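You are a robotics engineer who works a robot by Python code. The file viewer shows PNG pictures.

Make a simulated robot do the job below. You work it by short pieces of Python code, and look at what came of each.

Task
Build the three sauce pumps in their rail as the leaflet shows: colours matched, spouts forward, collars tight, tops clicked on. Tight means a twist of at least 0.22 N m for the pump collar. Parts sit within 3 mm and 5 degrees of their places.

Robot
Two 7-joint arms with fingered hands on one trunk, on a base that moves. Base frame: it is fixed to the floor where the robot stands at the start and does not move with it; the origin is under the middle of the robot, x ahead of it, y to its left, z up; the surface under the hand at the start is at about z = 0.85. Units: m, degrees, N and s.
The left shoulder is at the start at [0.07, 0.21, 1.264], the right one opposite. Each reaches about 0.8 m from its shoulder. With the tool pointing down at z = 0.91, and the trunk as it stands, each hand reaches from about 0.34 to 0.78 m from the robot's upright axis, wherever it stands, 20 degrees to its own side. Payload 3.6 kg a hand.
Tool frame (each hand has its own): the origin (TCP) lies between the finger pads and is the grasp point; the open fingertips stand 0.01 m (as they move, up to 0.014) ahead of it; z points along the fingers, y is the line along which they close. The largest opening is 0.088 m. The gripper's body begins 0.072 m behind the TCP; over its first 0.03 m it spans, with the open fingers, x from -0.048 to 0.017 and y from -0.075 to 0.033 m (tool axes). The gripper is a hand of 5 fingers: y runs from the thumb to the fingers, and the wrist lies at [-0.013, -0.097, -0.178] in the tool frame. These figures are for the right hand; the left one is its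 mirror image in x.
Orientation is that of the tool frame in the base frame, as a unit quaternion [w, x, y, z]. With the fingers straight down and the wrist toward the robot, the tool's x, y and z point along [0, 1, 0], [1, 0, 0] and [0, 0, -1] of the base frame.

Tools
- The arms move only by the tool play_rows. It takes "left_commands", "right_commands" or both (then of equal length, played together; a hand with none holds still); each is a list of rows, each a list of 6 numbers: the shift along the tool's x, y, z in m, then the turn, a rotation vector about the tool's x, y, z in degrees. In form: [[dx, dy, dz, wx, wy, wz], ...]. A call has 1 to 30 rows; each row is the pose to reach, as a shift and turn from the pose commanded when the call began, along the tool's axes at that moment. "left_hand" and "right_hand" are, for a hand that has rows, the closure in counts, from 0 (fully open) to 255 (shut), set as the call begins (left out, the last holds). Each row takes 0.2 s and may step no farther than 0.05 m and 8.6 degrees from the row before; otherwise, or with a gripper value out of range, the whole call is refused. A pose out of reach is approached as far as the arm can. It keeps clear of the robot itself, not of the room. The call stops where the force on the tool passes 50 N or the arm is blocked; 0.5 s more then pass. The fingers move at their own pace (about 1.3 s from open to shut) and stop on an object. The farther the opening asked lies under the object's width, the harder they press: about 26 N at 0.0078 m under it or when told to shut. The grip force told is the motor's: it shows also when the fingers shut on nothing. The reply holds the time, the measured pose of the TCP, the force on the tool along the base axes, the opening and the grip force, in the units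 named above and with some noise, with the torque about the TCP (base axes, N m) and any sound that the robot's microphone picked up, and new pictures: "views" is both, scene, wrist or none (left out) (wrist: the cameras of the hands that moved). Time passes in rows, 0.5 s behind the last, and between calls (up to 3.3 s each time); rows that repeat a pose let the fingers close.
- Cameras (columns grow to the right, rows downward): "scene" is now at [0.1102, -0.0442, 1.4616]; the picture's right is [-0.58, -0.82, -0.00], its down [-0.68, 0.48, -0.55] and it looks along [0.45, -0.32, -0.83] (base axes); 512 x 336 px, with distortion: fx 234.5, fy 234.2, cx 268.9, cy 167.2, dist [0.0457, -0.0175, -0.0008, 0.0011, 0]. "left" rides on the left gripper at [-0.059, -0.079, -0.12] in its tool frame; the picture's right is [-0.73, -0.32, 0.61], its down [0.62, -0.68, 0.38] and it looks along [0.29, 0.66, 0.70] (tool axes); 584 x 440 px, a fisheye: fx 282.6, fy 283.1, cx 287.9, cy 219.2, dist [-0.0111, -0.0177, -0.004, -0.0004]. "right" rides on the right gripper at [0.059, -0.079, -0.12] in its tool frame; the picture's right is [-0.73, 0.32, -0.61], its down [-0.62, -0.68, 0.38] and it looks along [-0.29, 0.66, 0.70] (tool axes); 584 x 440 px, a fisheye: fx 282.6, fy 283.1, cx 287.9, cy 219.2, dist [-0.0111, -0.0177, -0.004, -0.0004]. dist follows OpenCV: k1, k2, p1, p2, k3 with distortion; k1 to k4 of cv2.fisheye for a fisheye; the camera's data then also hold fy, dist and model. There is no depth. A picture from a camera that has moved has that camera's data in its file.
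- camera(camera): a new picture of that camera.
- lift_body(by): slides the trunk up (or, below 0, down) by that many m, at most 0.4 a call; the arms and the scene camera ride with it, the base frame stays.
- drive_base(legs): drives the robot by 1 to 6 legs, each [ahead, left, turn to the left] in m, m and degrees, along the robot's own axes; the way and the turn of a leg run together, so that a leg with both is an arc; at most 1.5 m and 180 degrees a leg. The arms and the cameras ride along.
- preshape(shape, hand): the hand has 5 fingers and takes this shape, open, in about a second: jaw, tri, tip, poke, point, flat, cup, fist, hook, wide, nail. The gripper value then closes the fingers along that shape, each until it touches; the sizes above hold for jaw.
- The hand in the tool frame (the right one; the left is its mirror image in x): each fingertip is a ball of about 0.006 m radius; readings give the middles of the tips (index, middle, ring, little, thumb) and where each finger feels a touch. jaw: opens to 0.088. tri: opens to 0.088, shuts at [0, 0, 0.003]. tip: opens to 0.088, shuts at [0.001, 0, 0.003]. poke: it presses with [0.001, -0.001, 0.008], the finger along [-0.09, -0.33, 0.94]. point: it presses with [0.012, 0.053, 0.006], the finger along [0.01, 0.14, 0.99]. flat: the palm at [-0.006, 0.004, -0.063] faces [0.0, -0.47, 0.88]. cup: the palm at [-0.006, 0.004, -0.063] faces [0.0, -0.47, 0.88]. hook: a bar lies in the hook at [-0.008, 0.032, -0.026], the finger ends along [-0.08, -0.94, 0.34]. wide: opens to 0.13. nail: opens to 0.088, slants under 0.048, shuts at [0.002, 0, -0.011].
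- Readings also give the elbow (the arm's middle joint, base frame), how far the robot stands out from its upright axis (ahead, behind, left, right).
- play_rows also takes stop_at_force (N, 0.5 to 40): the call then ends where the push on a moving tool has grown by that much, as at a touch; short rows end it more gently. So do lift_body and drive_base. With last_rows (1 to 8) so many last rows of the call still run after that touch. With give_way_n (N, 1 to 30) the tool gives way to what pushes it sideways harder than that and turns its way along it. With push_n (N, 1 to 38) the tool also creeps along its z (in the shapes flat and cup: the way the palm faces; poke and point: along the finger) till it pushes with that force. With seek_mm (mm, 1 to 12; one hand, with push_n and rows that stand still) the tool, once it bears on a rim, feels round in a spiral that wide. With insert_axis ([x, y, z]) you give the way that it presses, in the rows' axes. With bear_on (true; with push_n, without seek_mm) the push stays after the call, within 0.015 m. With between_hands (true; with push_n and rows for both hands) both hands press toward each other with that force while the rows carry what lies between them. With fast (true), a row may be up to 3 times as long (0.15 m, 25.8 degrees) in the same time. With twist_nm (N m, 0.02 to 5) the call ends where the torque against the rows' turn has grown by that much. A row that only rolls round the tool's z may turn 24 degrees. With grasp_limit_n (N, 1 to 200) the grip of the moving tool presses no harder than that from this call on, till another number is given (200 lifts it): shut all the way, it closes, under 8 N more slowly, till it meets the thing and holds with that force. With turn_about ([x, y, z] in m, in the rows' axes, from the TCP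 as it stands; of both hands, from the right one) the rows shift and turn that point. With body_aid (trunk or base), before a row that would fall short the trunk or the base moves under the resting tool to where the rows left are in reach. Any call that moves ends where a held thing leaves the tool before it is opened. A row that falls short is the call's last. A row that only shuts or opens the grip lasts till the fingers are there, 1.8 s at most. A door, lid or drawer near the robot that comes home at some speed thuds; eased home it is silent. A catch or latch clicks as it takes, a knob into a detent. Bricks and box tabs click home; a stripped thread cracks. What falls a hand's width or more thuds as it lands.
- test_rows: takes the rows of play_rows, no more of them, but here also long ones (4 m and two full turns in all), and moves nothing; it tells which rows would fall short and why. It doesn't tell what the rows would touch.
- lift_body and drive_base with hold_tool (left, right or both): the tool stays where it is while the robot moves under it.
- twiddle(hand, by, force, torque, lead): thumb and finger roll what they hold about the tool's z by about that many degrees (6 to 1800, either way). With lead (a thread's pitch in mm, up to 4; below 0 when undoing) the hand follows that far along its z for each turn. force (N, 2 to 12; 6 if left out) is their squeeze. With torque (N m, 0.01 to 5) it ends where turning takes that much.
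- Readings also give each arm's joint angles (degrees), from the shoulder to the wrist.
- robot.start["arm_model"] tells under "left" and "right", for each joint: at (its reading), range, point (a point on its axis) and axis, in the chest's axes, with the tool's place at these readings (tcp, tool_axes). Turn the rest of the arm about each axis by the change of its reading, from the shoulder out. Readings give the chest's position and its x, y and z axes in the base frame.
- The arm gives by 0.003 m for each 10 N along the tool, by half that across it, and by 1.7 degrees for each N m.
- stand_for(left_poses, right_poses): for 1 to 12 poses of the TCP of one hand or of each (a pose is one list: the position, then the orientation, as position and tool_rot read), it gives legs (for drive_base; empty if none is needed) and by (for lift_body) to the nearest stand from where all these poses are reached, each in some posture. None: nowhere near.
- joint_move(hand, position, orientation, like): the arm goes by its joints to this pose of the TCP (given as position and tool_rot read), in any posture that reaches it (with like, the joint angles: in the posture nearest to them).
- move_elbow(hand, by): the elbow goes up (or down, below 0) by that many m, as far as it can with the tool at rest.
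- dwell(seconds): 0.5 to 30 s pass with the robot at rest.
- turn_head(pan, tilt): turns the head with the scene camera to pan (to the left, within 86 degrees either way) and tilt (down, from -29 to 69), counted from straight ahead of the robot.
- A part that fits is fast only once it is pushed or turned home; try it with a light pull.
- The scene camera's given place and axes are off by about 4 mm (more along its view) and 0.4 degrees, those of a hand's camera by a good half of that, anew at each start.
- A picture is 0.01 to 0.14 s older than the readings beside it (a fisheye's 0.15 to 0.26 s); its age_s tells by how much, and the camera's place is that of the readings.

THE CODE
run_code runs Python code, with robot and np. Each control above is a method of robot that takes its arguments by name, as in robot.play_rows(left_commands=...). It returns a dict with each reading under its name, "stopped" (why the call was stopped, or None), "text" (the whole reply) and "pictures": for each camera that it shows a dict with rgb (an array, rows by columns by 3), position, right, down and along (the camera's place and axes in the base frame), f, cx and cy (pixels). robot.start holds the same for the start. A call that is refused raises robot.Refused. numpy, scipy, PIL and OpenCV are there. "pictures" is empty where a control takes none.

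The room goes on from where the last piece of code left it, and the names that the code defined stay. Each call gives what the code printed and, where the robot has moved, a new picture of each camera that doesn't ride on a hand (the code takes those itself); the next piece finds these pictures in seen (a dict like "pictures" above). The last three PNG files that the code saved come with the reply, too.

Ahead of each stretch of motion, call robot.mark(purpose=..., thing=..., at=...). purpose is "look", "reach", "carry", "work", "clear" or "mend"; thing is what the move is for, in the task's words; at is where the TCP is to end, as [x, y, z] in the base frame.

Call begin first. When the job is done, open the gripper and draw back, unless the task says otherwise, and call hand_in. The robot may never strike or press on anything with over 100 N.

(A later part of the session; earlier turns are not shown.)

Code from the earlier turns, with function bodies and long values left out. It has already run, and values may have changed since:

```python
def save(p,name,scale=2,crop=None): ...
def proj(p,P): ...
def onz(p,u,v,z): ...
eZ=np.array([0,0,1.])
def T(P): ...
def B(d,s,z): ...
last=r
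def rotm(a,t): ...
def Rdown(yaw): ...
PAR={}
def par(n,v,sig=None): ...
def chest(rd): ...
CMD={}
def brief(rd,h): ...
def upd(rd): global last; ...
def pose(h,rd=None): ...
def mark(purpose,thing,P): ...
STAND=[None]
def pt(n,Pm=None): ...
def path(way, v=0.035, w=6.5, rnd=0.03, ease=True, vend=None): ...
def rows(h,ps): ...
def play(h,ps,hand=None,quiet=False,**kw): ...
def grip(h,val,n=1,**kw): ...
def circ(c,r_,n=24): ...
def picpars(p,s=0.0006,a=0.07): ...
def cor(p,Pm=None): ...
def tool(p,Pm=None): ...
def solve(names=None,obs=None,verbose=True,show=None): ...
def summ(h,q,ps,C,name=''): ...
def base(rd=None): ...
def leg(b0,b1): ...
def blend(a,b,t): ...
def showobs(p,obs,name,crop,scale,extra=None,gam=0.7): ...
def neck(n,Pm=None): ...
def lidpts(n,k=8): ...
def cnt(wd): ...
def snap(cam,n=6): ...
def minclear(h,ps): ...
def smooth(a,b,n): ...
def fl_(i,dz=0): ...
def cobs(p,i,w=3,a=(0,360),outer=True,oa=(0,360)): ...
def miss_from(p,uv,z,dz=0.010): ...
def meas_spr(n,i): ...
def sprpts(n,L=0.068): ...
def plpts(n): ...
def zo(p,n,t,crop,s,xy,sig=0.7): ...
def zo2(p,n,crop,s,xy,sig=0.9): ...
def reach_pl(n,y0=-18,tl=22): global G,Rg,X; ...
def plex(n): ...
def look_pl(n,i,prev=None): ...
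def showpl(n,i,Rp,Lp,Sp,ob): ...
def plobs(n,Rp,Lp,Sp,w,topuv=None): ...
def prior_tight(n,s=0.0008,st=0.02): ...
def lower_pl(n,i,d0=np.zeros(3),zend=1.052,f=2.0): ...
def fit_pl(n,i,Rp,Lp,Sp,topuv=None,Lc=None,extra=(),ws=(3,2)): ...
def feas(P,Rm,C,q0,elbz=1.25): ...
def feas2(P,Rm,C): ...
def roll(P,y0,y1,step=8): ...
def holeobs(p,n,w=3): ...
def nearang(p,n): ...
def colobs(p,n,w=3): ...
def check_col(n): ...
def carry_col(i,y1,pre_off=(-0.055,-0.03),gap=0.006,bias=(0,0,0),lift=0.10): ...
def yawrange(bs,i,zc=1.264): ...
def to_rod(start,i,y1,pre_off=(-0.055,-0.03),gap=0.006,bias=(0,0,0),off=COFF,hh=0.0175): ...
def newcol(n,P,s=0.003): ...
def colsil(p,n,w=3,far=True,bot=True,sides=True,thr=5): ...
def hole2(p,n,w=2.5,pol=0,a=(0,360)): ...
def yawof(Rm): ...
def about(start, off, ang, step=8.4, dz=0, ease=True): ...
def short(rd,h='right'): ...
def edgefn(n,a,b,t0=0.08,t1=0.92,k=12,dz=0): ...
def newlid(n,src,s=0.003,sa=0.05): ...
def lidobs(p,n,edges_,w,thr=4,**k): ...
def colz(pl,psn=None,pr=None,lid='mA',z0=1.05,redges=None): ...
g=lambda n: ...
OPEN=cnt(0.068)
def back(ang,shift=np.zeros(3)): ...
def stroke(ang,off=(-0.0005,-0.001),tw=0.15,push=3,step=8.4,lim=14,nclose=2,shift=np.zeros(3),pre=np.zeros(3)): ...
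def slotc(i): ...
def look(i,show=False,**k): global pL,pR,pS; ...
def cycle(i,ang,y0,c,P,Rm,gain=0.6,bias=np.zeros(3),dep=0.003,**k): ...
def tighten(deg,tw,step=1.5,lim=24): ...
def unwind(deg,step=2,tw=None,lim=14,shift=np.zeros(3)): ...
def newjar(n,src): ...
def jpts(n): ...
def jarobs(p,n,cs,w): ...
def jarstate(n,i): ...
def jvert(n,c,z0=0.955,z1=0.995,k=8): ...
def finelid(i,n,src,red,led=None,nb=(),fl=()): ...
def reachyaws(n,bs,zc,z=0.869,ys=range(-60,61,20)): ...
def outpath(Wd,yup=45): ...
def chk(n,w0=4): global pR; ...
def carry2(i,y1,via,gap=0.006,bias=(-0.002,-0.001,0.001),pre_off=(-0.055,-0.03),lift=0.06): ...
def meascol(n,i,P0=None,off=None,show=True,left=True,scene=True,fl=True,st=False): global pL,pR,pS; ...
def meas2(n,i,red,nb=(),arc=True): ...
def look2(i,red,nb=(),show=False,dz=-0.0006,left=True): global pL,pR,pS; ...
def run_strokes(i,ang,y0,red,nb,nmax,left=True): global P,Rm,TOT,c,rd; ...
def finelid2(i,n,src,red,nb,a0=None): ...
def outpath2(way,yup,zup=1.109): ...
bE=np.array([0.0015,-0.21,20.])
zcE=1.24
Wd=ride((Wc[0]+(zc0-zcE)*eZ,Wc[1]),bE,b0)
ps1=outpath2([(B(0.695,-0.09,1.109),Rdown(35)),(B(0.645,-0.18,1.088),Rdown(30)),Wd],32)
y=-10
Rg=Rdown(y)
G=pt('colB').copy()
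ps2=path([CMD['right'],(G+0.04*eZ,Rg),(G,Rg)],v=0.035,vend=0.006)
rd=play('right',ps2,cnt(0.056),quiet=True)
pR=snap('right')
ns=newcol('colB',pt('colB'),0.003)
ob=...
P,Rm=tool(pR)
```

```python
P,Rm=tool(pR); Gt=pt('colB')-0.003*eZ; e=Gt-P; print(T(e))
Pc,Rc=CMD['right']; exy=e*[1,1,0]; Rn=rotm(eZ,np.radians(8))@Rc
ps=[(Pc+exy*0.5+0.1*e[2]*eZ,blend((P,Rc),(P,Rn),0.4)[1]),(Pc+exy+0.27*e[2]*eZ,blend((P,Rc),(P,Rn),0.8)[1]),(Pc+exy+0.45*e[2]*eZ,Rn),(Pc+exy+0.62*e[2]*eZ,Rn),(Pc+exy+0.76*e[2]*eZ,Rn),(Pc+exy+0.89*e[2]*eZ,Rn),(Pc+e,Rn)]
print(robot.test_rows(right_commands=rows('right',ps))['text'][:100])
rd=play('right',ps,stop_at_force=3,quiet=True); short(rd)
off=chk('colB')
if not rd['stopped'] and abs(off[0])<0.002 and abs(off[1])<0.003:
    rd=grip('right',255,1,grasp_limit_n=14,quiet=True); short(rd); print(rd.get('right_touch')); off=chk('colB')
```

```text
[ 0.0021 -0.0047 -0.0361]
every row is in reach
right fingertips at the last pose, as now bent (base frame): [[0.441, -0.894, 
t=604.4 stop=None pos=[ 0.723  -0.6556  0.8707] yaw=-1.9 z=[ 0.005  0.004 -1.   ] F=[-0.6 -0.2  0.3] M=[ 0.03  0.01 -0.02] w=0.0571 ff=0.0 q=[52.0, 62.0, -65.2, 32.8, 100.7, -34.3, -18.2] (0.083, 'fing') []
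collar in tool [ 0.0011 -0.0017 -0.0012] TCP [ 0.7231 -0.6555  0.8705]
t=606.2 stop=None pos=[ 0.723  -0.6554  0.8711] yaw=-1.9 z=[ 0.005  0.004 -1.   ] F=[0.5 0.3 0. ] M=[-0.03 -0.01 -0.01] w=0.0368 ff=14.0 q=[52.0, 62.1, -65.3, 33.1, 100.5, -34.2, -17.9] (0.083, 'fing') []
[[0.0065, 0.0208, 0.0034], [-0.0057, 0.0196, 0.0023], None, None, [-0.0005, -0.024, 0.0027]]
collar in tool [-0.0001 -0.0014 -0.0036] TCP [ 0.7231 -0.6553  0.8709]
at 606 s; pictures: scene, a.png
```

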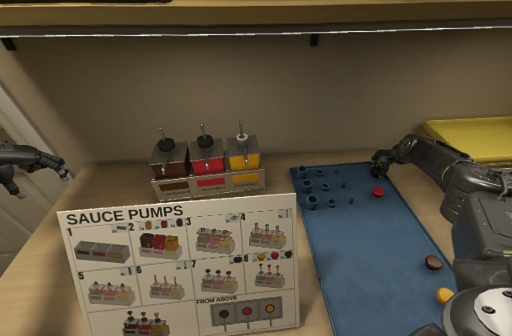

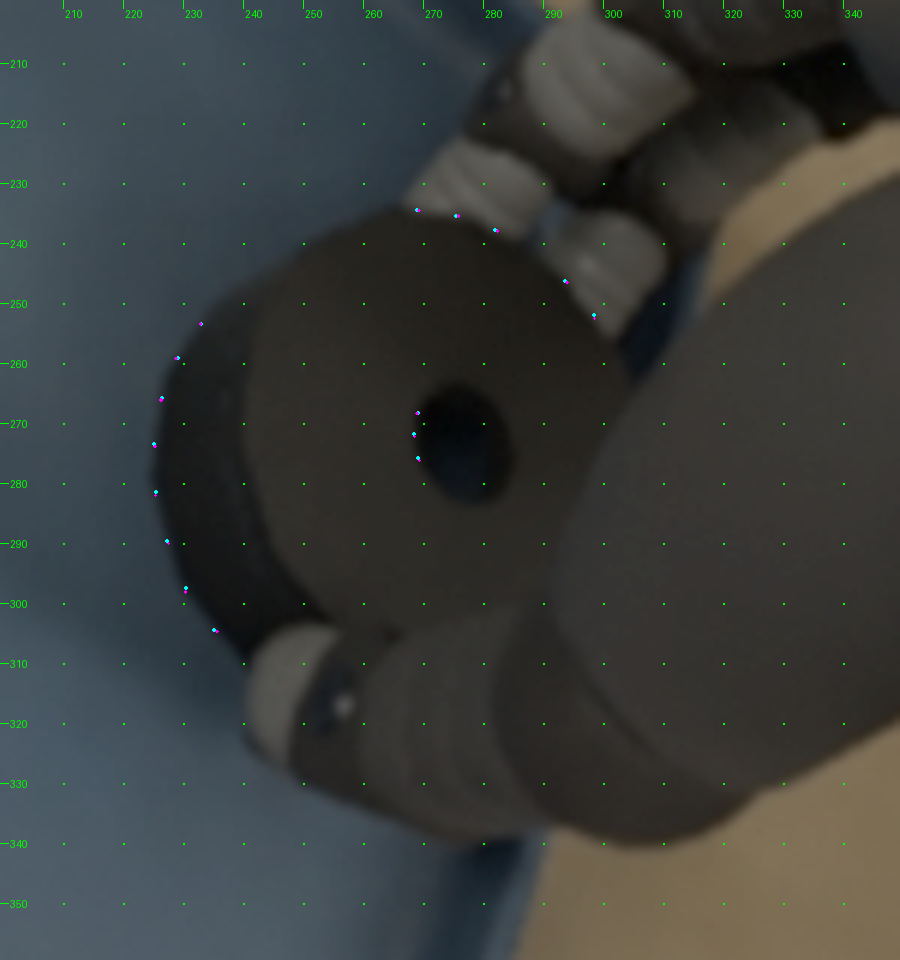

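```python
COFF=np.array([-0.0003,-0.0010,-0.0028])
ps=carry2(2,66,[(0.68,-0.50,1.04,15),(0.68,-0.36,1.095,42)],pre_off=(-0.025,-0.06),bias=(-0.001,0,0.001))
q=summ('right',np.array(last['right_joint angles']),ps,chest(last)); print(len(ps)); print(robot.test_rows(right_commands=rows('right',ps[:30]))['text'][:100])
print([T(p[0]).round(3).tolist() for p in ps[-7:]])
mark('carry','third pump collar to the caramel pump',B(*T(ps[-1][0])[:2],1.048))
rd=play('right',ps)
pR=snap('right'); pL=snap('left'); pS=snap('scene'); P,Rm=tool(pR); ns=newcol('hC',P+Rm@COFF,0.002)
showobs(pR,[],'a.png',(80,130,340,420),3.8,extra=np.vstack([lidpts('m2'),lidpts('m1'),circ(pt('c2'),0.0173),circ(pt('hC'),0.0229)]))
c=proj(cor(pS),pt('hC'))[0].astype(int); cropS=tuple(int(x) for x in(c[0]-100,c[1]-30,c[0]+40,c[1]+70)); showobs(pS,[],'b.png',cropS,7,extra=np.vstack([lidpts('m2'),lidpts('m1'),lidpts('m0'),circ(pt('hC'),0.0229)]))
```

```text
err 0.0 minmargin [ 83.  50.  77.  30.  63.   8. 136.] elb 32 {'shelf': (0.024, 'wrist'), 'leaf': (0.099, 'upper'), 'wall': (0.076, 'fing')} end [ 87.  27. -65.  41.  91. -73. -36.] [ 0.45 -0.39  1.24]
22
every row is in reach
right fingertips at the last pose, as now bent (base frame): [[0.623, -0.429, 
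[[0.688, -0.333, 1.1], [0.696, -0.301, 1.105], [0.705, -0.269, 1.111], [0.715, -0.237, 1.115], [0.727, -0.207, 1.115], [0.735, -0.187, 1.114], [0.739, -0.178, 1.114]]
t=611.8 stop=None right pos=[ 0.7396 -0.1757  1.1131] y=[ 0.403  0.915 -0.001] z=[ 0.006 -0.004 -1.   ] F=[-0.2  0.  -0.7] M=[-0.    0.01 -0.01] w=0.0345 ff=13.3
   q [88.0, 28.0, -67.9, 41.8, 93.5, -71.5, -35.7] elbow [ 0.449 -0.402  1.238] chest [-0.0751 -0.193   1.2388] {'shelf': (0.023, 'wrist'), 'leaf': (0.102, 'upper'), 'wall': (0.076, 'fing')}
    {'right_touch': [[0.0052, 0.0178, 0.0026], [-0.006, 0.021, 0.0032], None, None, [0.0006, -0.0228, 0.0022]], "right joints allow a turn about the tool's z of": [110.0, -10.0]}
   meas-cmd [ 0.0006  0.0025 -0.0006] [-0.23 -0.34  0.23]
at 612 s; pictures: scene, a.png, b.png
```

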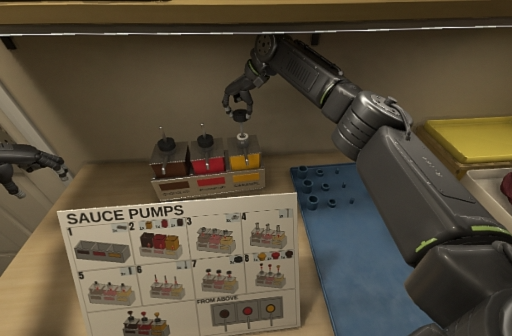

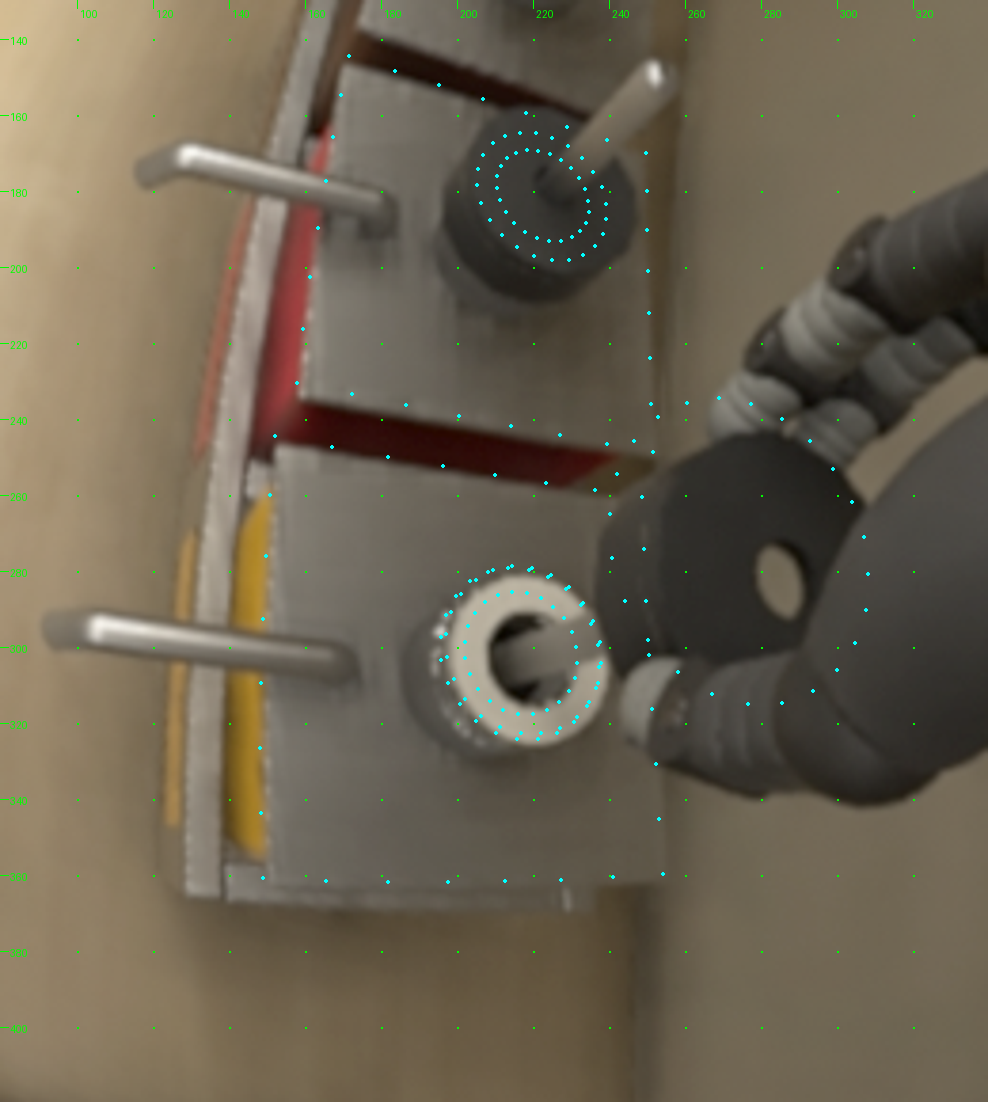

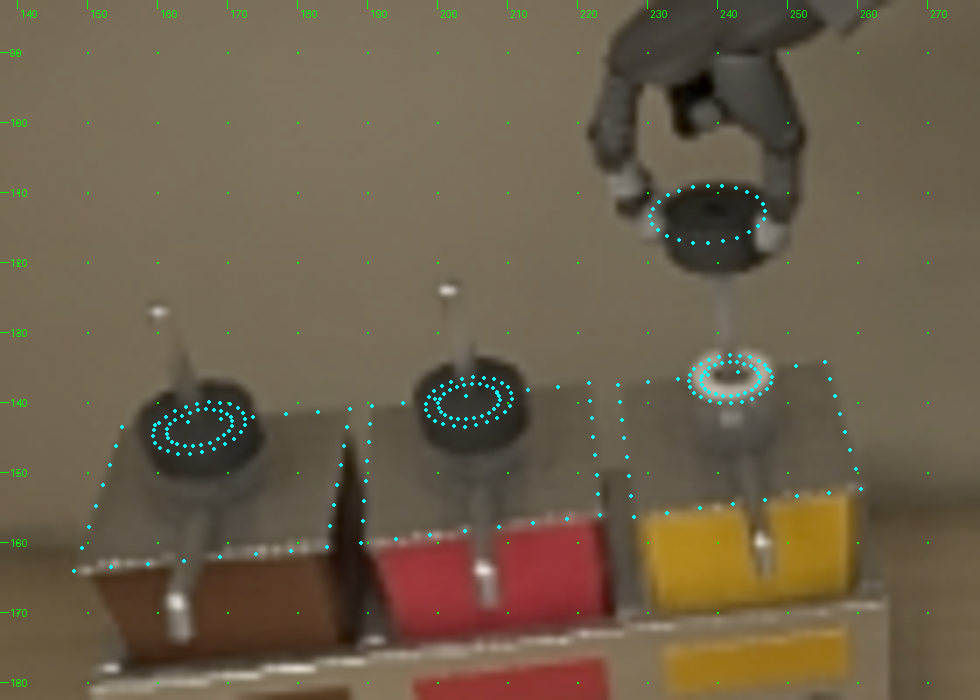

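```python
ns=newcol('hC',P+Rm@np.array([-0.0062,-0.002,-0.003]),0.002)
RED2=[('FL','FR',0.03,0.4),('FL','FR',0.6,0.97),('FL','BL',0.05,0.8),('FR','BR',0.05,0.95)]; NB2=[('m1',[('FL','FR',0.6,0.97),('FL','FR',0.03,0.4),('FR','BR',0.05,0.8)])]
for w in(4,2.5):
    ob=lidobs(pR,'m2',RED2,w)+lidobs(pR,'m1',NB2[0][1],w)+cobs(pR,2,w)+cobs(pS,2,1.5)+sum([lidobs(pS,m,[('FL','FR',0.05,0.95)],1.5) for m in('m0','m1','m2')],[])+lidobs(pL,'m0',[('FL','BL',0.05,0.95),('BL','BR',0.05,0.3)],2)+cobs(pL,2,1.5)
    solve(picpars(pR)+picpars(pS)+picpars(pL)+['stF.x','stF.y','stF.a'],ob,verbose=w<3)
ob0=ob
for w in(5,3,2):
    aR=nearang(pR,'hC')
    ob=colsil(pR,'hC',w,sides=False)+[hole2(pR,'hC',w,1,(aR-70,aR+70))]+colsil(pS,'hC',2)+colsil(pL,'hC',2); ob=[o for o in ob if len(o[2])]
    solve(ns,ob,verbose=w<3)
P,Rm=tool(pR); print(T(pt('hC')).round(4),'-rod',T(pt('hC')-pt('r2')).round(4),'-flange',T(pt('hC')-pt('c2')).round(4),'in tool',(Rm.T@(pt('hC')-P)).round(4),'TCP',T(P))
ax=np.array([pt('c2')+(pt('r2')-pt('c2'))*t for t in np.linspace(0.2,1,5)])
showobs(pR,ob+ob0,'a.png',(180,220,330,350),7,extra=np.vstack([circ(pt('r2'),0.0042),circ(pt('hC'),0.0055),circ(pt('hC'),0.0229)]))
showobs(pL,ob+ob0,'b.png',(220,0,310,60),10,extra=ax); showobs(pS,ob+ob0,'c.png',(215,95,270,150),14,extra=ax)
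```

```text
R_371:m2FLFR=0.76 R_371:m2FLFR=0.28 R_371:m2FLBL=0.45 R_371:m2FRBR=1.00 R_371:m1FLFR=0.22 R_371:m1FLFR=1.00 R_371:m1FRBR=0.71 R_371:c2in=0.61 R_371:c2out=0.37 S_373:c2in=0.50 S_373:c2out=0.29 S_373:m0FLFR=0.20 S_373:m1FLFR=0.80 S_373:m2FLFR=0.49 L_372:m0FLBL=0.50 L_372:m0BLBR=0.33 L_372:c2in=0.36 L_372:c2out=0.57
stF.x=0.0016(0.6); stF.y=0.0033(0.7); stF.a=-0.0041(1.1)
R_371:hCfar=0.77 R_371:hCbot=0.46 R_371:hChole=0.16 S_373:hCfar=0.31 S_373:hCbot=0.31 S_373:hCsil-1=0.43 L_372:hCfar=1.14 L_372:hCbot=0.34 L_372:hCsil-1=0.94
hC.d=0.7457(0.2); hC.s=-0.1784(0.1); hC.z=1.1157(0.2)
[ 0.7457 -0.1784  1.1157] -rod [0.0058 0.0008 0.0236] -flange [0.006  0.0009 0.0767] in tool [-0.0081 -0.0016 -0.0029] TCP [ 0.7389 -0.1736  1.1128]
at 612 s; pictures: a.png, b.png, c.png
```

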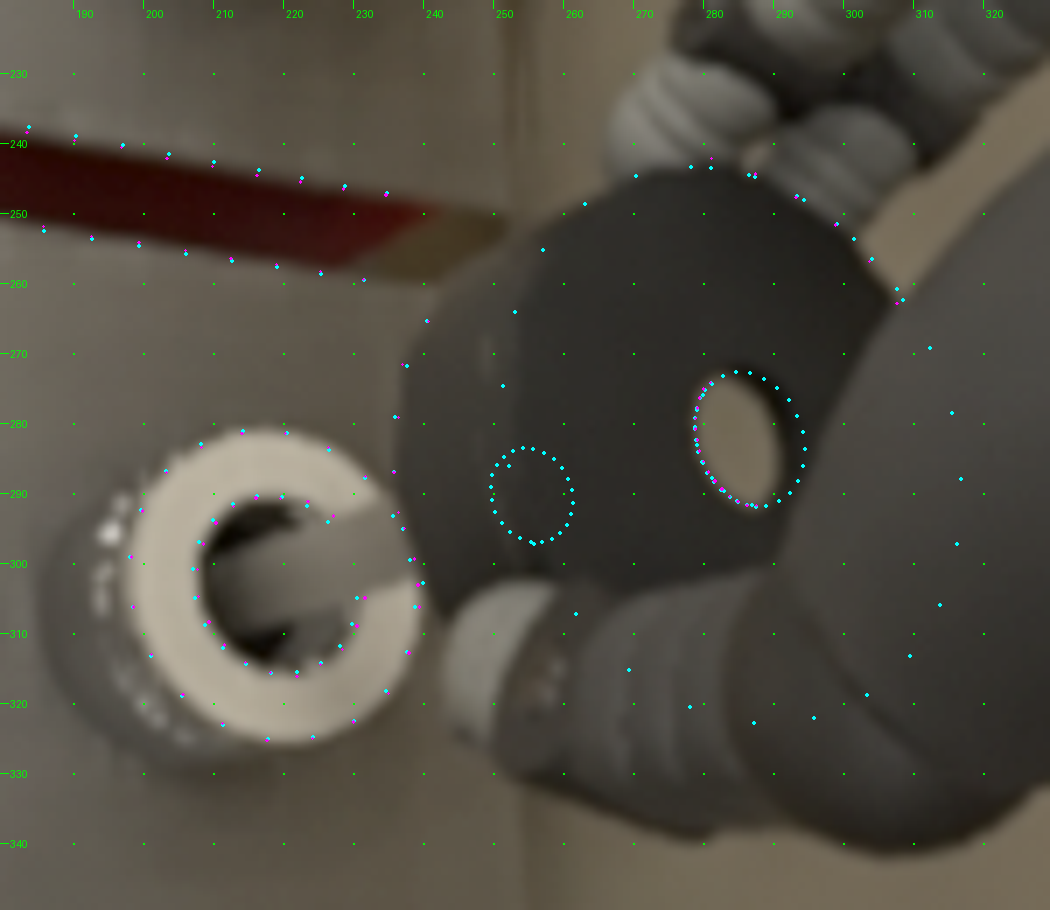

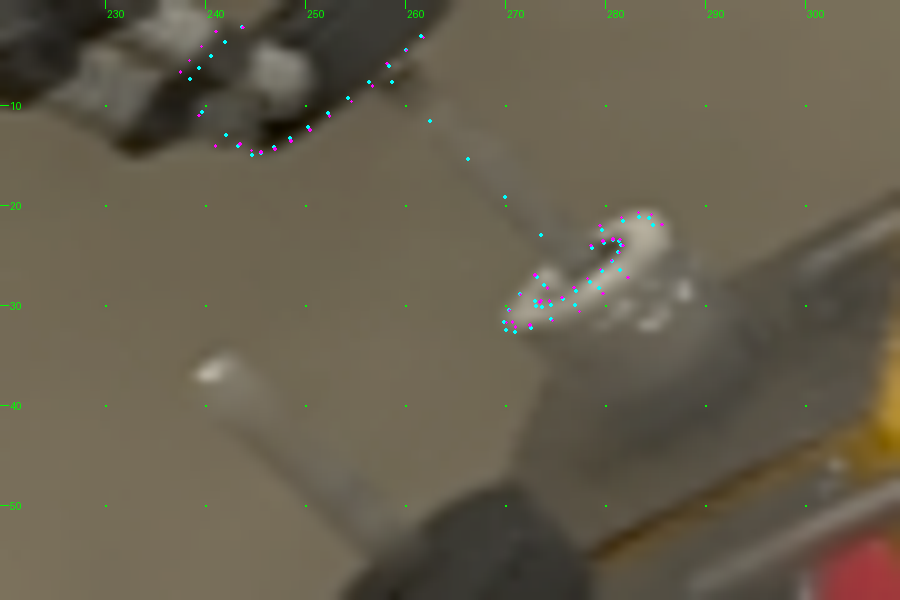

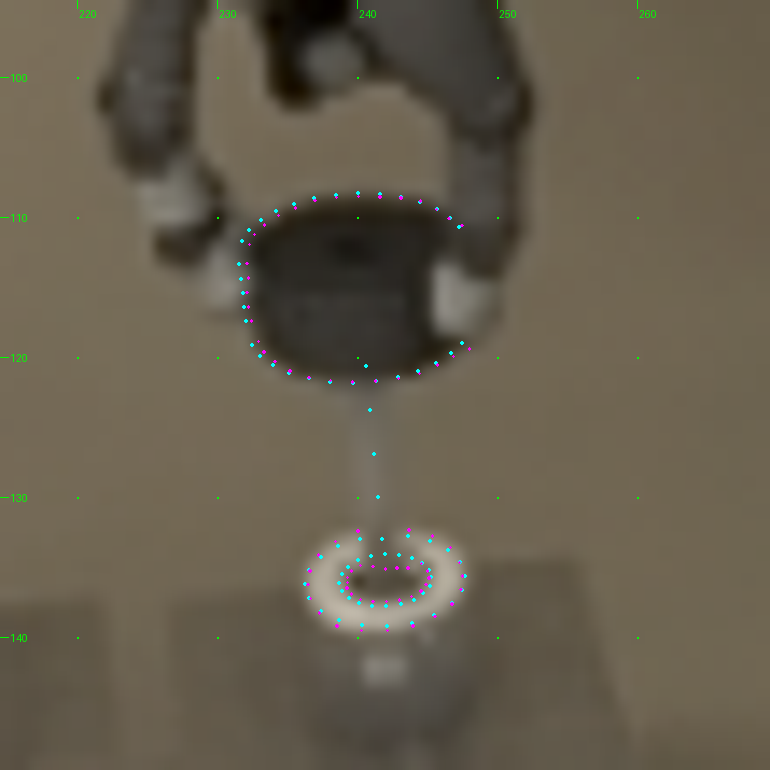

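```python
PAR['r2.d']-=0.0006; PAR['r2.s']+=0.0004
COFF=np.array([-0.0081,-0.0016,-0.0029])
def meas3(n,fl=True,show=True,wmax=5):
    global pR,pL,pS,COFF
    pR=snap('right',4); pL=snap('left',4); pS=snap('scene',4); P,Rm=tool(pR); ns=newcol(n,P+Rm@COFF,0.002)
    for w in(4,2):
        ob0=lidobs(pR,'m2',RED2,w)+lidobs(pR,'m1',NB2[0][1],w)+(cobs(pR,2,w)+cobs(pS,2,1.5)+cobs(pL,2,1.5) if fl else [])+sum([lidobs(pS,m,[('FL','FR',0.05,0.95)],1.5) for m in('m0','m1','m2')],[])+lidobs(pL,'m0',[('FL','BL',0.05,0.95),('BL','BR',0.05,0.3)],2)
        solve(picpars(pR)+picpars(pS)+picpars(pL),ob0,verbose=False)
    P,Rm=tool(pR); newcol(n,P+Rm@COFF,0.002)
    for w in(wmax,3,2):
        ob=colsil(pR,n,w,sides=False)+colsil(pS,n,2)+colsil(pL,n,2); ob=[o for o in ob if len(o[2])]; solve(ns,ob,verbose=False)
    COFF=Rm.T@(pt(n)-P); print(T(pt(n)).round(4),'-rod',T(pt(n)-pt('r2')).round(4),'-flange',T(pt(n)-pt('c2')).round(4),'-neck',T(pt(n)-neck('m2')).round(4),'in tool',COFF.round(4),'TCP',T(P))
    if show:
        showobs(pR,ob+ob0,'a.png',(180,220,330,350),7,extra=np.vstack([circ(pt('r2'),0.0042),circ(pt(n),0.0055)])); showobs(pL,ob+ob0,'b.png',(220,0,310,60),10); showobs(pS,ob+ob0,'c.png',(215,95,270,150),14)
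e=pt('r2')+0.0065*eZ-pt('hC'); print(T(e))
P,Rm=CMD['right']
rd=play('right',smooth((P,Rm),(P+e,Rm),4),stop_at_force=3,quiet=True); short(rd); print(rd.get('right_touch'))
meas3('hC')
e=pt('r2')-pt('hC'); e[2]=0
if not rd['stopped'] and np.linalg.norm(e)<0.003:
    P,Rm=CMD['right']
    ps=[(P+e-z*eZ,Rm) for z in(0.001,0.003,0.005,0.008,0.012,0.017)]
    rd=play('right',ps,stop_at_force=3,quiet=True); short(rd); print(rd.get('right_touch'))
    meas3('hC',fl=False)
```

```text
[-0.0064 -0.0004 -0.0171]
t=613.3 stop=None pos=[ 0.7334 -0.1769  1.0964] yaw=66.2 z=[ 0.006 -0.004 -1.   ] F=[-0.2  0.1  0.7] M=[ 0.01 -0.02  0.  ] w=0.0345 ff=14.3 q=[85.4, 30.4, -67.8, 47.0, 92.8, -69.7, -33.5] (0.04, 'wrist') []
[[0.005, 0.0172, 0.0028], [-0.007, 0.0216, 0.0034], None, None, [0.0005, -0.0231, 0.0028]]
[ 0.7402 -0.1796  1.0984] -rod [ 0.0009 -0.0008  0.0064] -flange [ 0.0005 -0.0003  0.0594] -neck [-0.0003 -0.0002  0.063 ] in tool [-0.0078 -0.0008 -0.0014] TCP [ 0.7334 -0.1756  1.097 ]
t=615.0 stop=None pos=[ 0.7309 -0.1773  1.0793] yaw=66.2 z=[ 0.006 -0.004 -1.   ] F=[-0.7  0.4 -0.3] M=[-0.02  0.   -0.01] w=0.0345 ff=14.2 q=[83.3, 31.1, -67.6, 48.5, 92.3, -68.1, -33.5] (0.058, 'wrist') []
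[[0.0049, 0.0168, 0.0031], [-0.0071, 0.0212, 0.0025], None, None, [0.0002, -0.023, 0.0033]]
[ 0.7389 -0.1802  1.0812] -rod [-0.0004 -0.0014 -0.0109] -flange [-0.0008 -0.0009  0.0422] -neck [-0.0016 -0.0008  0.0458] in tool [-0.0079 -0.0006 -0.001 ] TCP [ 0.7319 -0.1764  1.0802]
at 615 s; pictures: scene, a.png, b.png, c.png
```

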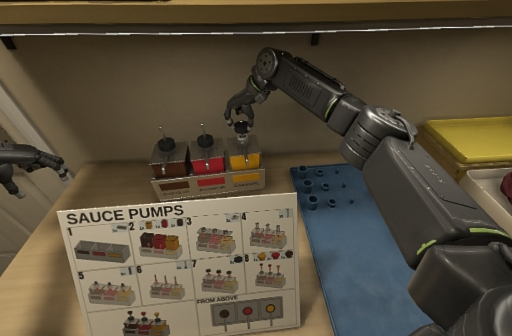

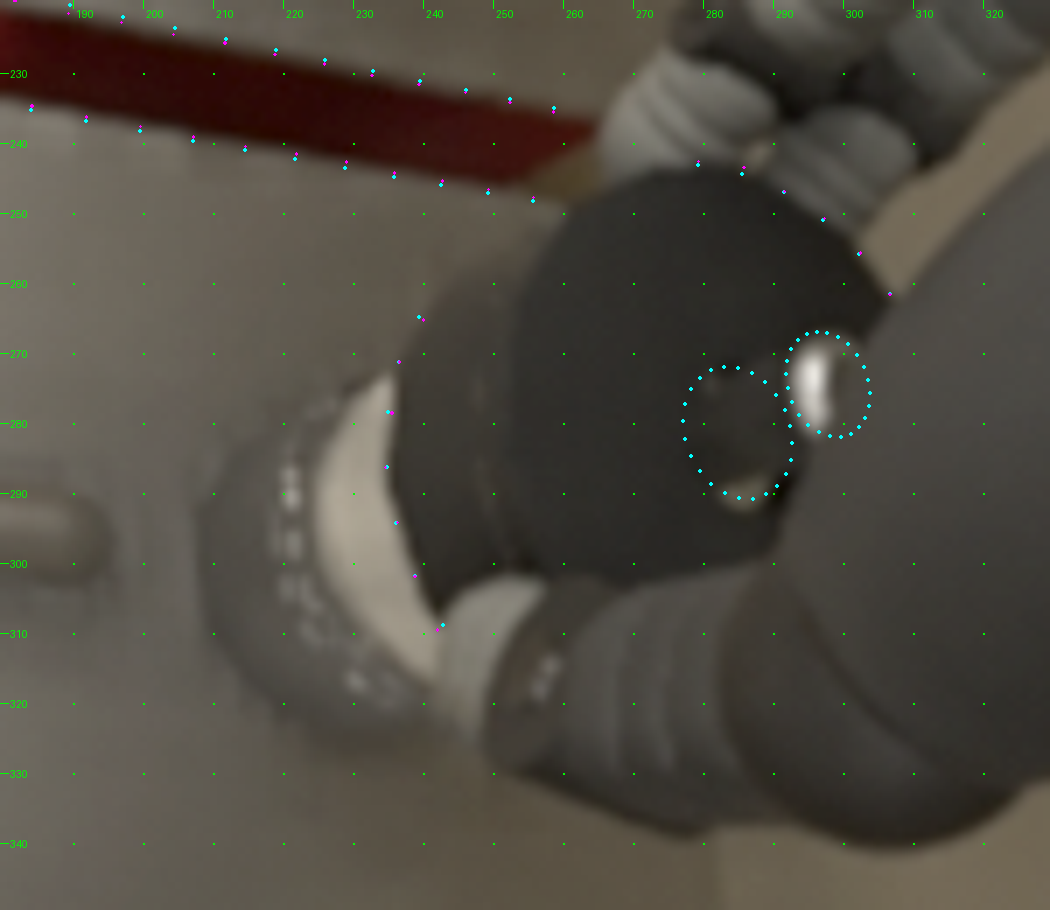

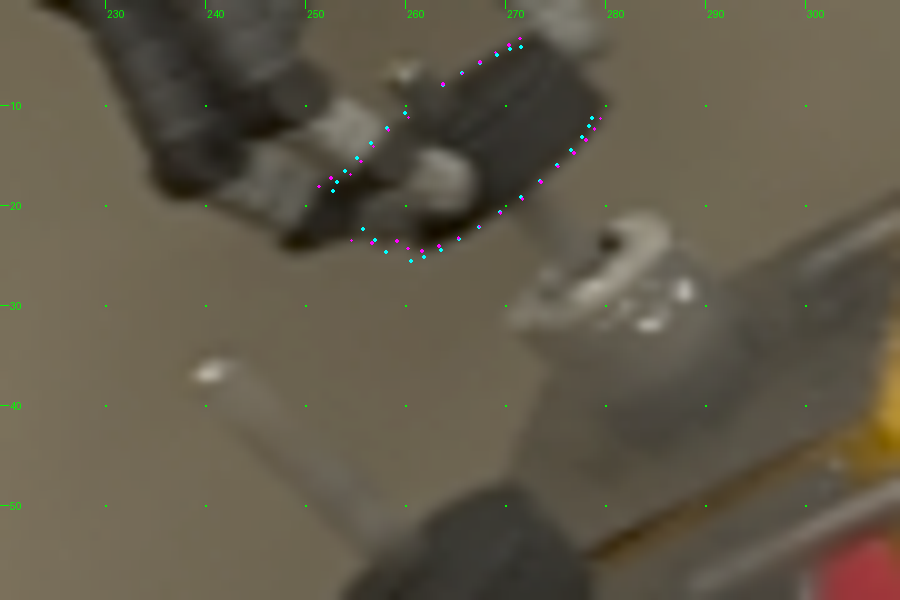

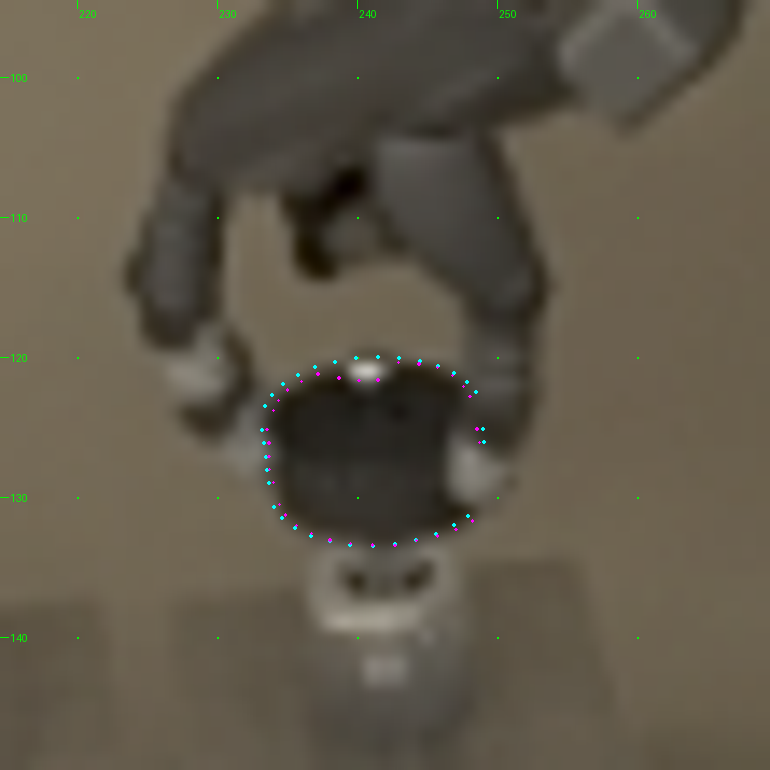

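```python
P,Rm=CMD['right']; e=B(0.0012,0.001,-0.0205)
rd=play('right',[(P+e*[1,1,0]*min(1,k/2)+e[2]*k/4*eZ,Rm) for k in(1,2,3,4)],stop_at_force=3,quiet=True); short(rd)
meas3('hC',fl=False)
e=0.5*(pt('c2')+neck('m2'))-pt('hC'); e[2]=0; print(T(e))
if not rd['stopped'] and np.linalg.norm(e)<0.002:
    P,Rm=CMD['right']; ps=[(P+e-z*eZ,Rm) for z in np.arange(0.002,0.0161,0.002)]
    rd=play('right',ps,stop_at_force=3,quiet=True); short(rd)
    if rd['stopped']: CMD['right']=(B(*T(P+e)[:2],pose('right')[0][2]),Rm)
    meas3('hC',fl=False)
```

```text
t=616.3 stop=None pos=[ 0.7322 -0.1758  1.0586] yaw=66.2 z=[ 0.006 -0.004 -1.   ] F=[-0.5 -0.9 -0.3] M=[-0.02 -0.02 -0.03] w=0.0351 ff=14.5 q=[81.2, 30.7, -67.4, 48.0, 91.9, -66.3, -34.4] (0.079, 'wrist') []
[ 0.7401 -0.1788  1.0612] -rod [ 0.0008  0.     -0.0308] -flange [0.0004 0.0005 0.0222] -neck [-0.0003  0.0006  0.0258] in tool [-0.008  -0.0002 -0.0006] TCP [ 0.7329 -0.1753  1.0605]
[-0.     -0.0006  0.    ]
t=618.2 stop=stopped in row 7 (right hand): the force on the tool changed by as much as was asked; the  pos=[ 0.7328 -0.1763  1.0499] yaw=66.2 z=[ 0.006 -0.004 -1.   ] F=[2.2 0.3 1.3] M=[-0.01  0.01 -0.03] w=0.0354 ff=14.2 q=[80.2, 30.6, -67.1, 47.8, 91.6, -65.7, -34.9] (0.082, 'fing') []
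[ 0.7404 -0.1792  1.052 ] -rod [ 0.0011 -0.0004 -0.04  ] -flange [0.0007 0.0001 0.0131] -neck [-0.0001  0.0002  0.0167] in tool [-0.0079 -0.0008 -0.0025] TCP [ 0.7335 -0.1753  1.0495]
at 618 s; pictures: scene, a.png, b.png, c.png
```

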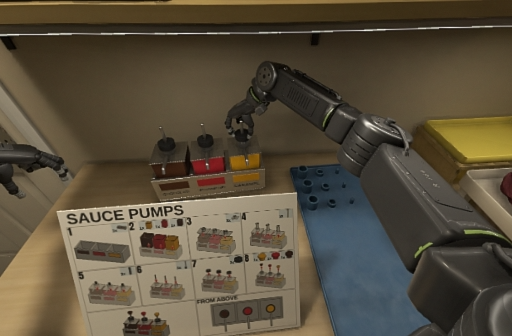

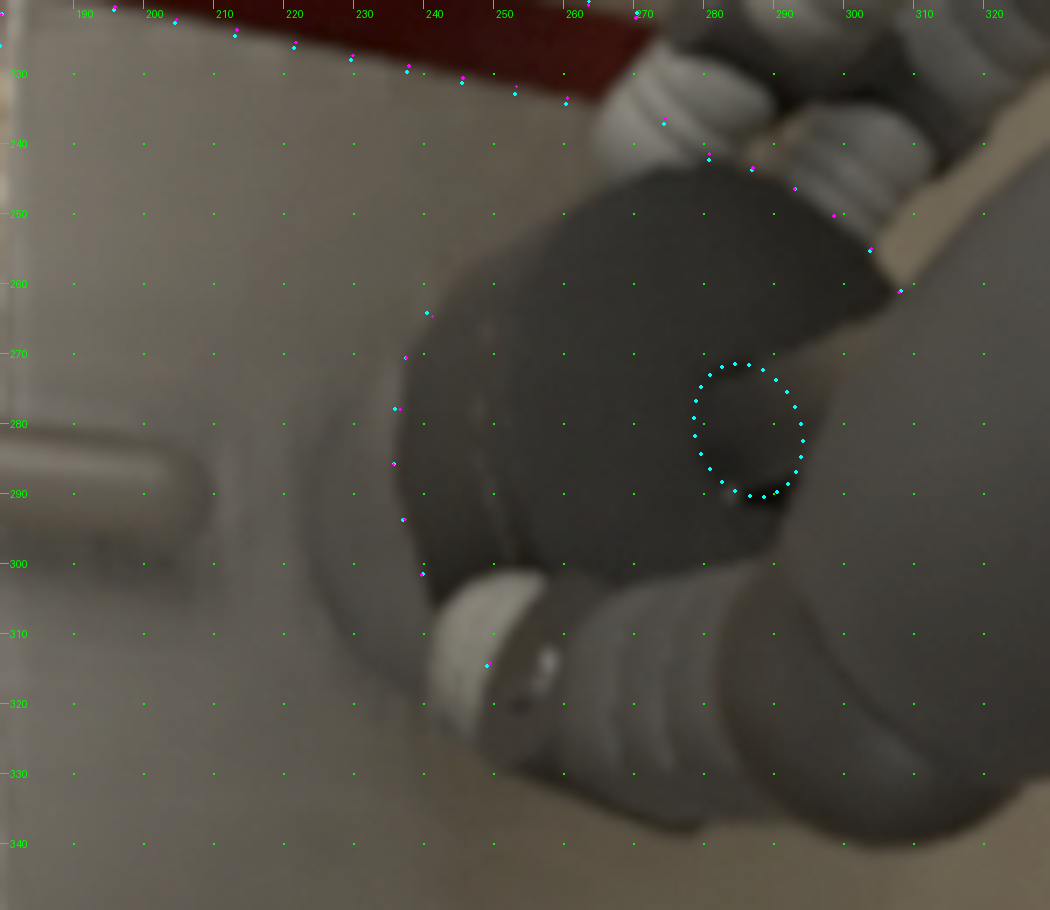

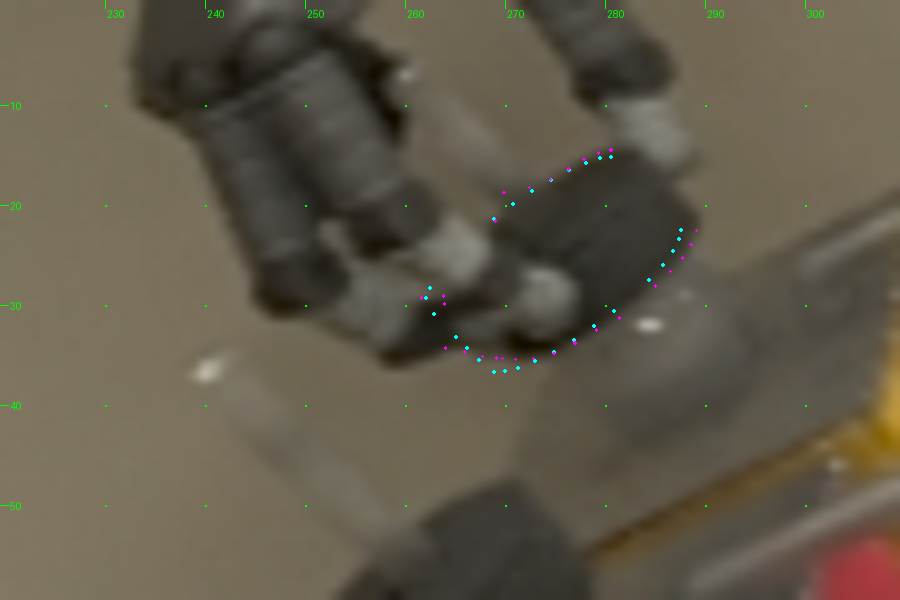

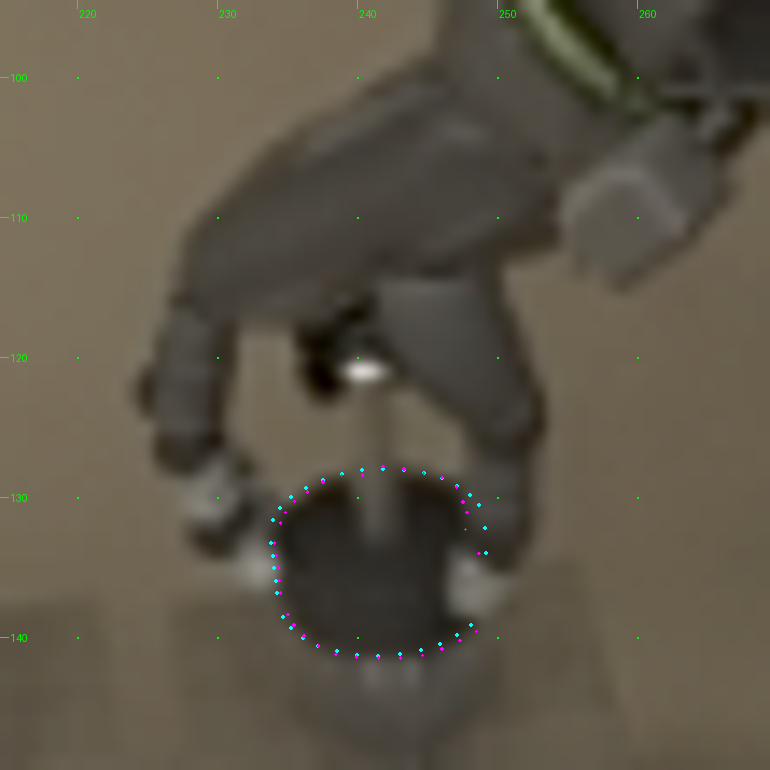

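```python
mark('work','screw the collar onto the caramel pump',B(0.7405,-0.1786,1.039))
P,Rm=CMD['right']; Pt,Rt_=tool(pR); e=(pt('hC')-Rt_@np.array([0.0003,-0.001,0])-0.004*eZ)-Pt; print(T(e))
rd=play('right',[(P,Rm),(P+0.4*e,Rm),(P+e,Rm)],OPEN,quiet=True); short(rd)
COFF=np.array([0.0003,-0.001,-0.0035]); meas3('hC',fl=False)
newlid('mT','m2'); par('hT.z',1.0514,0.001); c,P,Rm=look2(2,RED2,NB2,dz=0)
showobs(pR,[],'a.png',(180,220,330,350),7,extra=np.vstack([circ(c,0.0229),circ(c-0.0172*eZ,0.0229),circ(c,0.0055)]))
```

```text
[ 0.0076 -0.0031 -0.0015]
t=620.4 stop=None pos=[ 0.7405 -0.1813  1.0487] yaw=66.2 z=[ 0.004 -0.    -1.   ] F=[0.5 0.5 1. ] M=[ 0.   -0.01 -0.01] w=0.0693 ff=0.1 q=[80.7, 29.0, -66.5, 43.2, 92.3, -66.3, -38.1] (0.075, 'fing') []
[ 0.7402 -0.1799  1.0523] -rod [ 0.001  -0.0011 -0.0398] -flange [ 0.0006 -0.0006  0.0133] -neck [-0.0002 -0.0005  0.0169] in tool [-0.0003 -0.0006 -0.0032] TCP [ 0.7403 -0.1793  1.049 ]
   collar z 1.0514 in tool [-0.0001 -0.0002 -0.0031] off slot [-0.0007 -0.0003] yaw 2.0
at 620 s; pictures: scene, b.png, c.png, a.png
```

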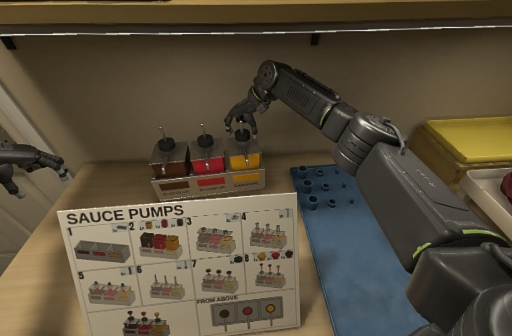

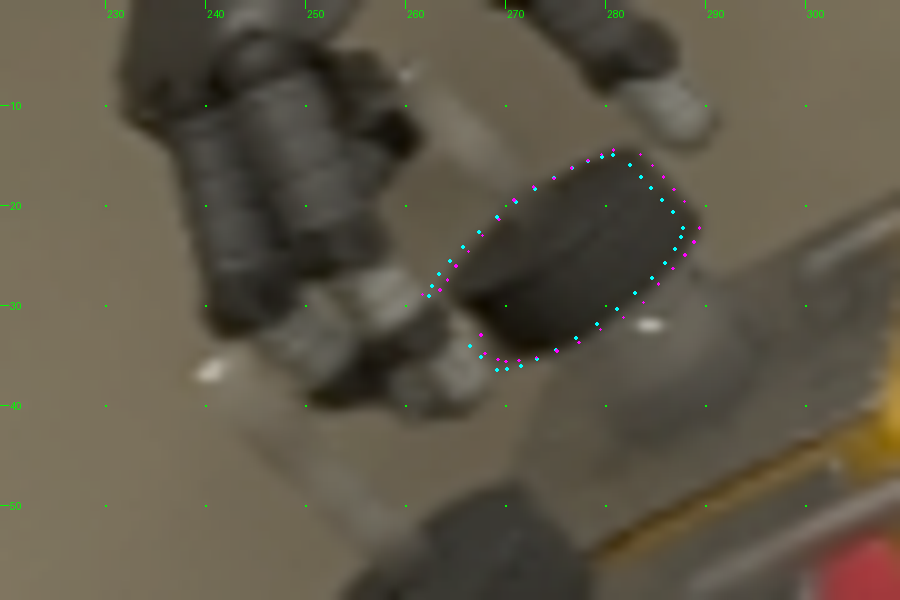

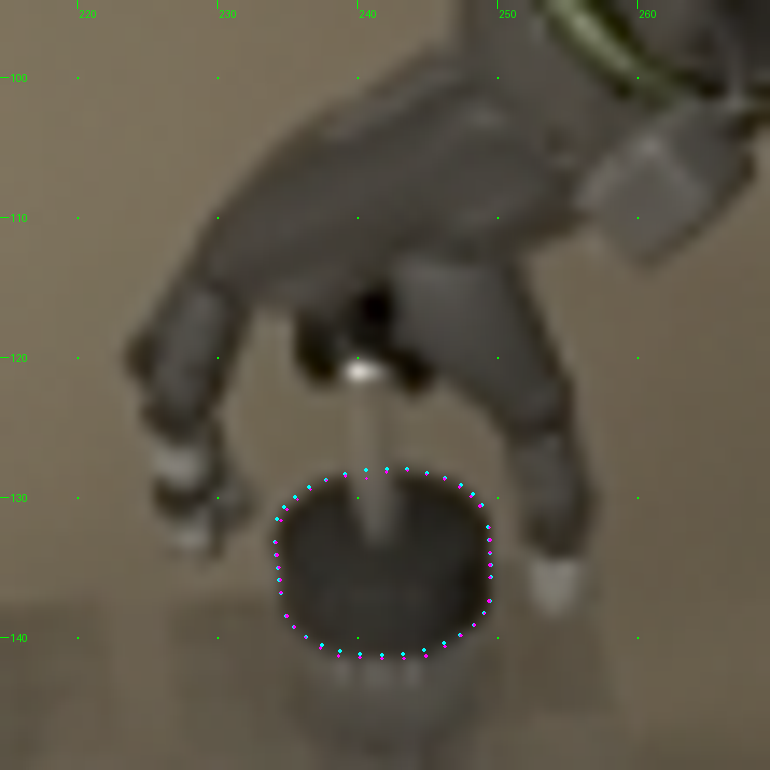

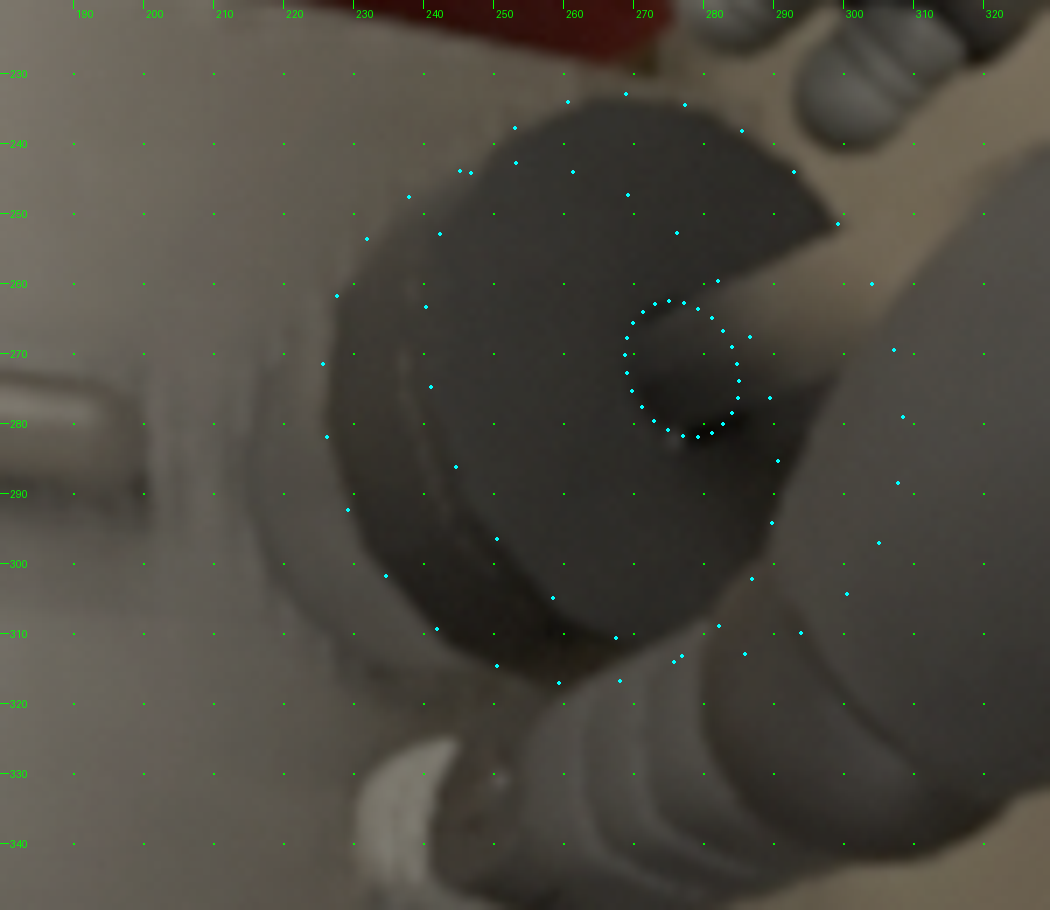

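```python
TOT=0
rd=cycle(2,86,67,c,P,Rm,push=4); TOT+=86
if not rd['stopped']:
    c,P,Rm=look2(2,RED2,NB2,show=True,left=False)
    run_strokes(2,87,67,RED2,NB2,3,left=False)
```

```text
pre [-0.0001  0.0006  0.0001] shift [0.0004 0.0002 0.    ]
t=625.4 stop=None pos=[ 0.7411 -0.1806  1.0478] yaw=-19.8 z=[ 0.001  0.001 -1.   ] F=[-1.1 -1.5  2.9] M=[-0.02  0.03  0.04] w=0.0371 ff=13.4 q=[84.6, 25.0, -81.5, 59.6, 46.8, -82.5, 75.5] (0.066, 'fore') []
   collar z 1.0506 in tool [ 0.0027 -0.0001 -0.0042] off slot [-0.0004  0.0009] yaw 1.4
pre [-0.0018  0.0014  0.0012] shift [ 0.0003 -0.0005  0.    ]
t=631.6 stop=None pos=[ 0.741  -0.1794  1.0474] yaw=-19.7 z=[ 0.007  0.002 -1.   ] F=[ 0.9 -2.2  1.8] M=[0.01 0.03 0.06] w=0.0357 ff=14.6 q=[87.4, 25.5, -87.0, 60.4, 50.7, -80.8, 77.7] (0.072, 'fing') []
   collar z 1.05 in tool [ 0.0029 -0.0023 -0.003 ] off slot [-0.0024 -0.0009] yaw 0.3
pre [-0.0025  0.0001 -0.    ] shift [0.0014 0.0006 0.    ]
t=637.8 stop=None pos=[ 0.7404 -0.1808  1.0459] yaw=-20.0 z=[ 0.004  0.002 -1.   ] F=[ 0.2 -0.4  3.2] M=[0.01 0.02 0.05] w=0.0362 ff=14.0 q=[87.0, 25.4, -87.6, 60.1, 50.6, -80.2, 78.3] (0.072, 'fing') []
   collar z 1.0495 in tool [ 0.0013 -0.0014 -0.0041] off slot [-0.0011  0.0001] yaw -2.4
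pre [-0.0013  0.0003  0.0011] shift [ 0.0007 -0.      0.    ]
t=644.1 stop=None pos=[ 0.7417 -0.18    1.0457] yaw=-20.0 z=[-0.     0.003 -1.   ] F=[0.3 1.  1.5] M=[-0.01  0.01  0.03] w=0.0364 ff=14.4 q=[87.9, 25.2, -88.9, 59.5, 52.1, -79.9, 78.1] (0.071, 'fing') []
   collar z 1.0493 in tool [ 0.0018 -0.0011 -0.003 ] off slot [-0.0011 -0.0003] yaw -2.7
347
at 647 s; pictures: scene, a.png
```

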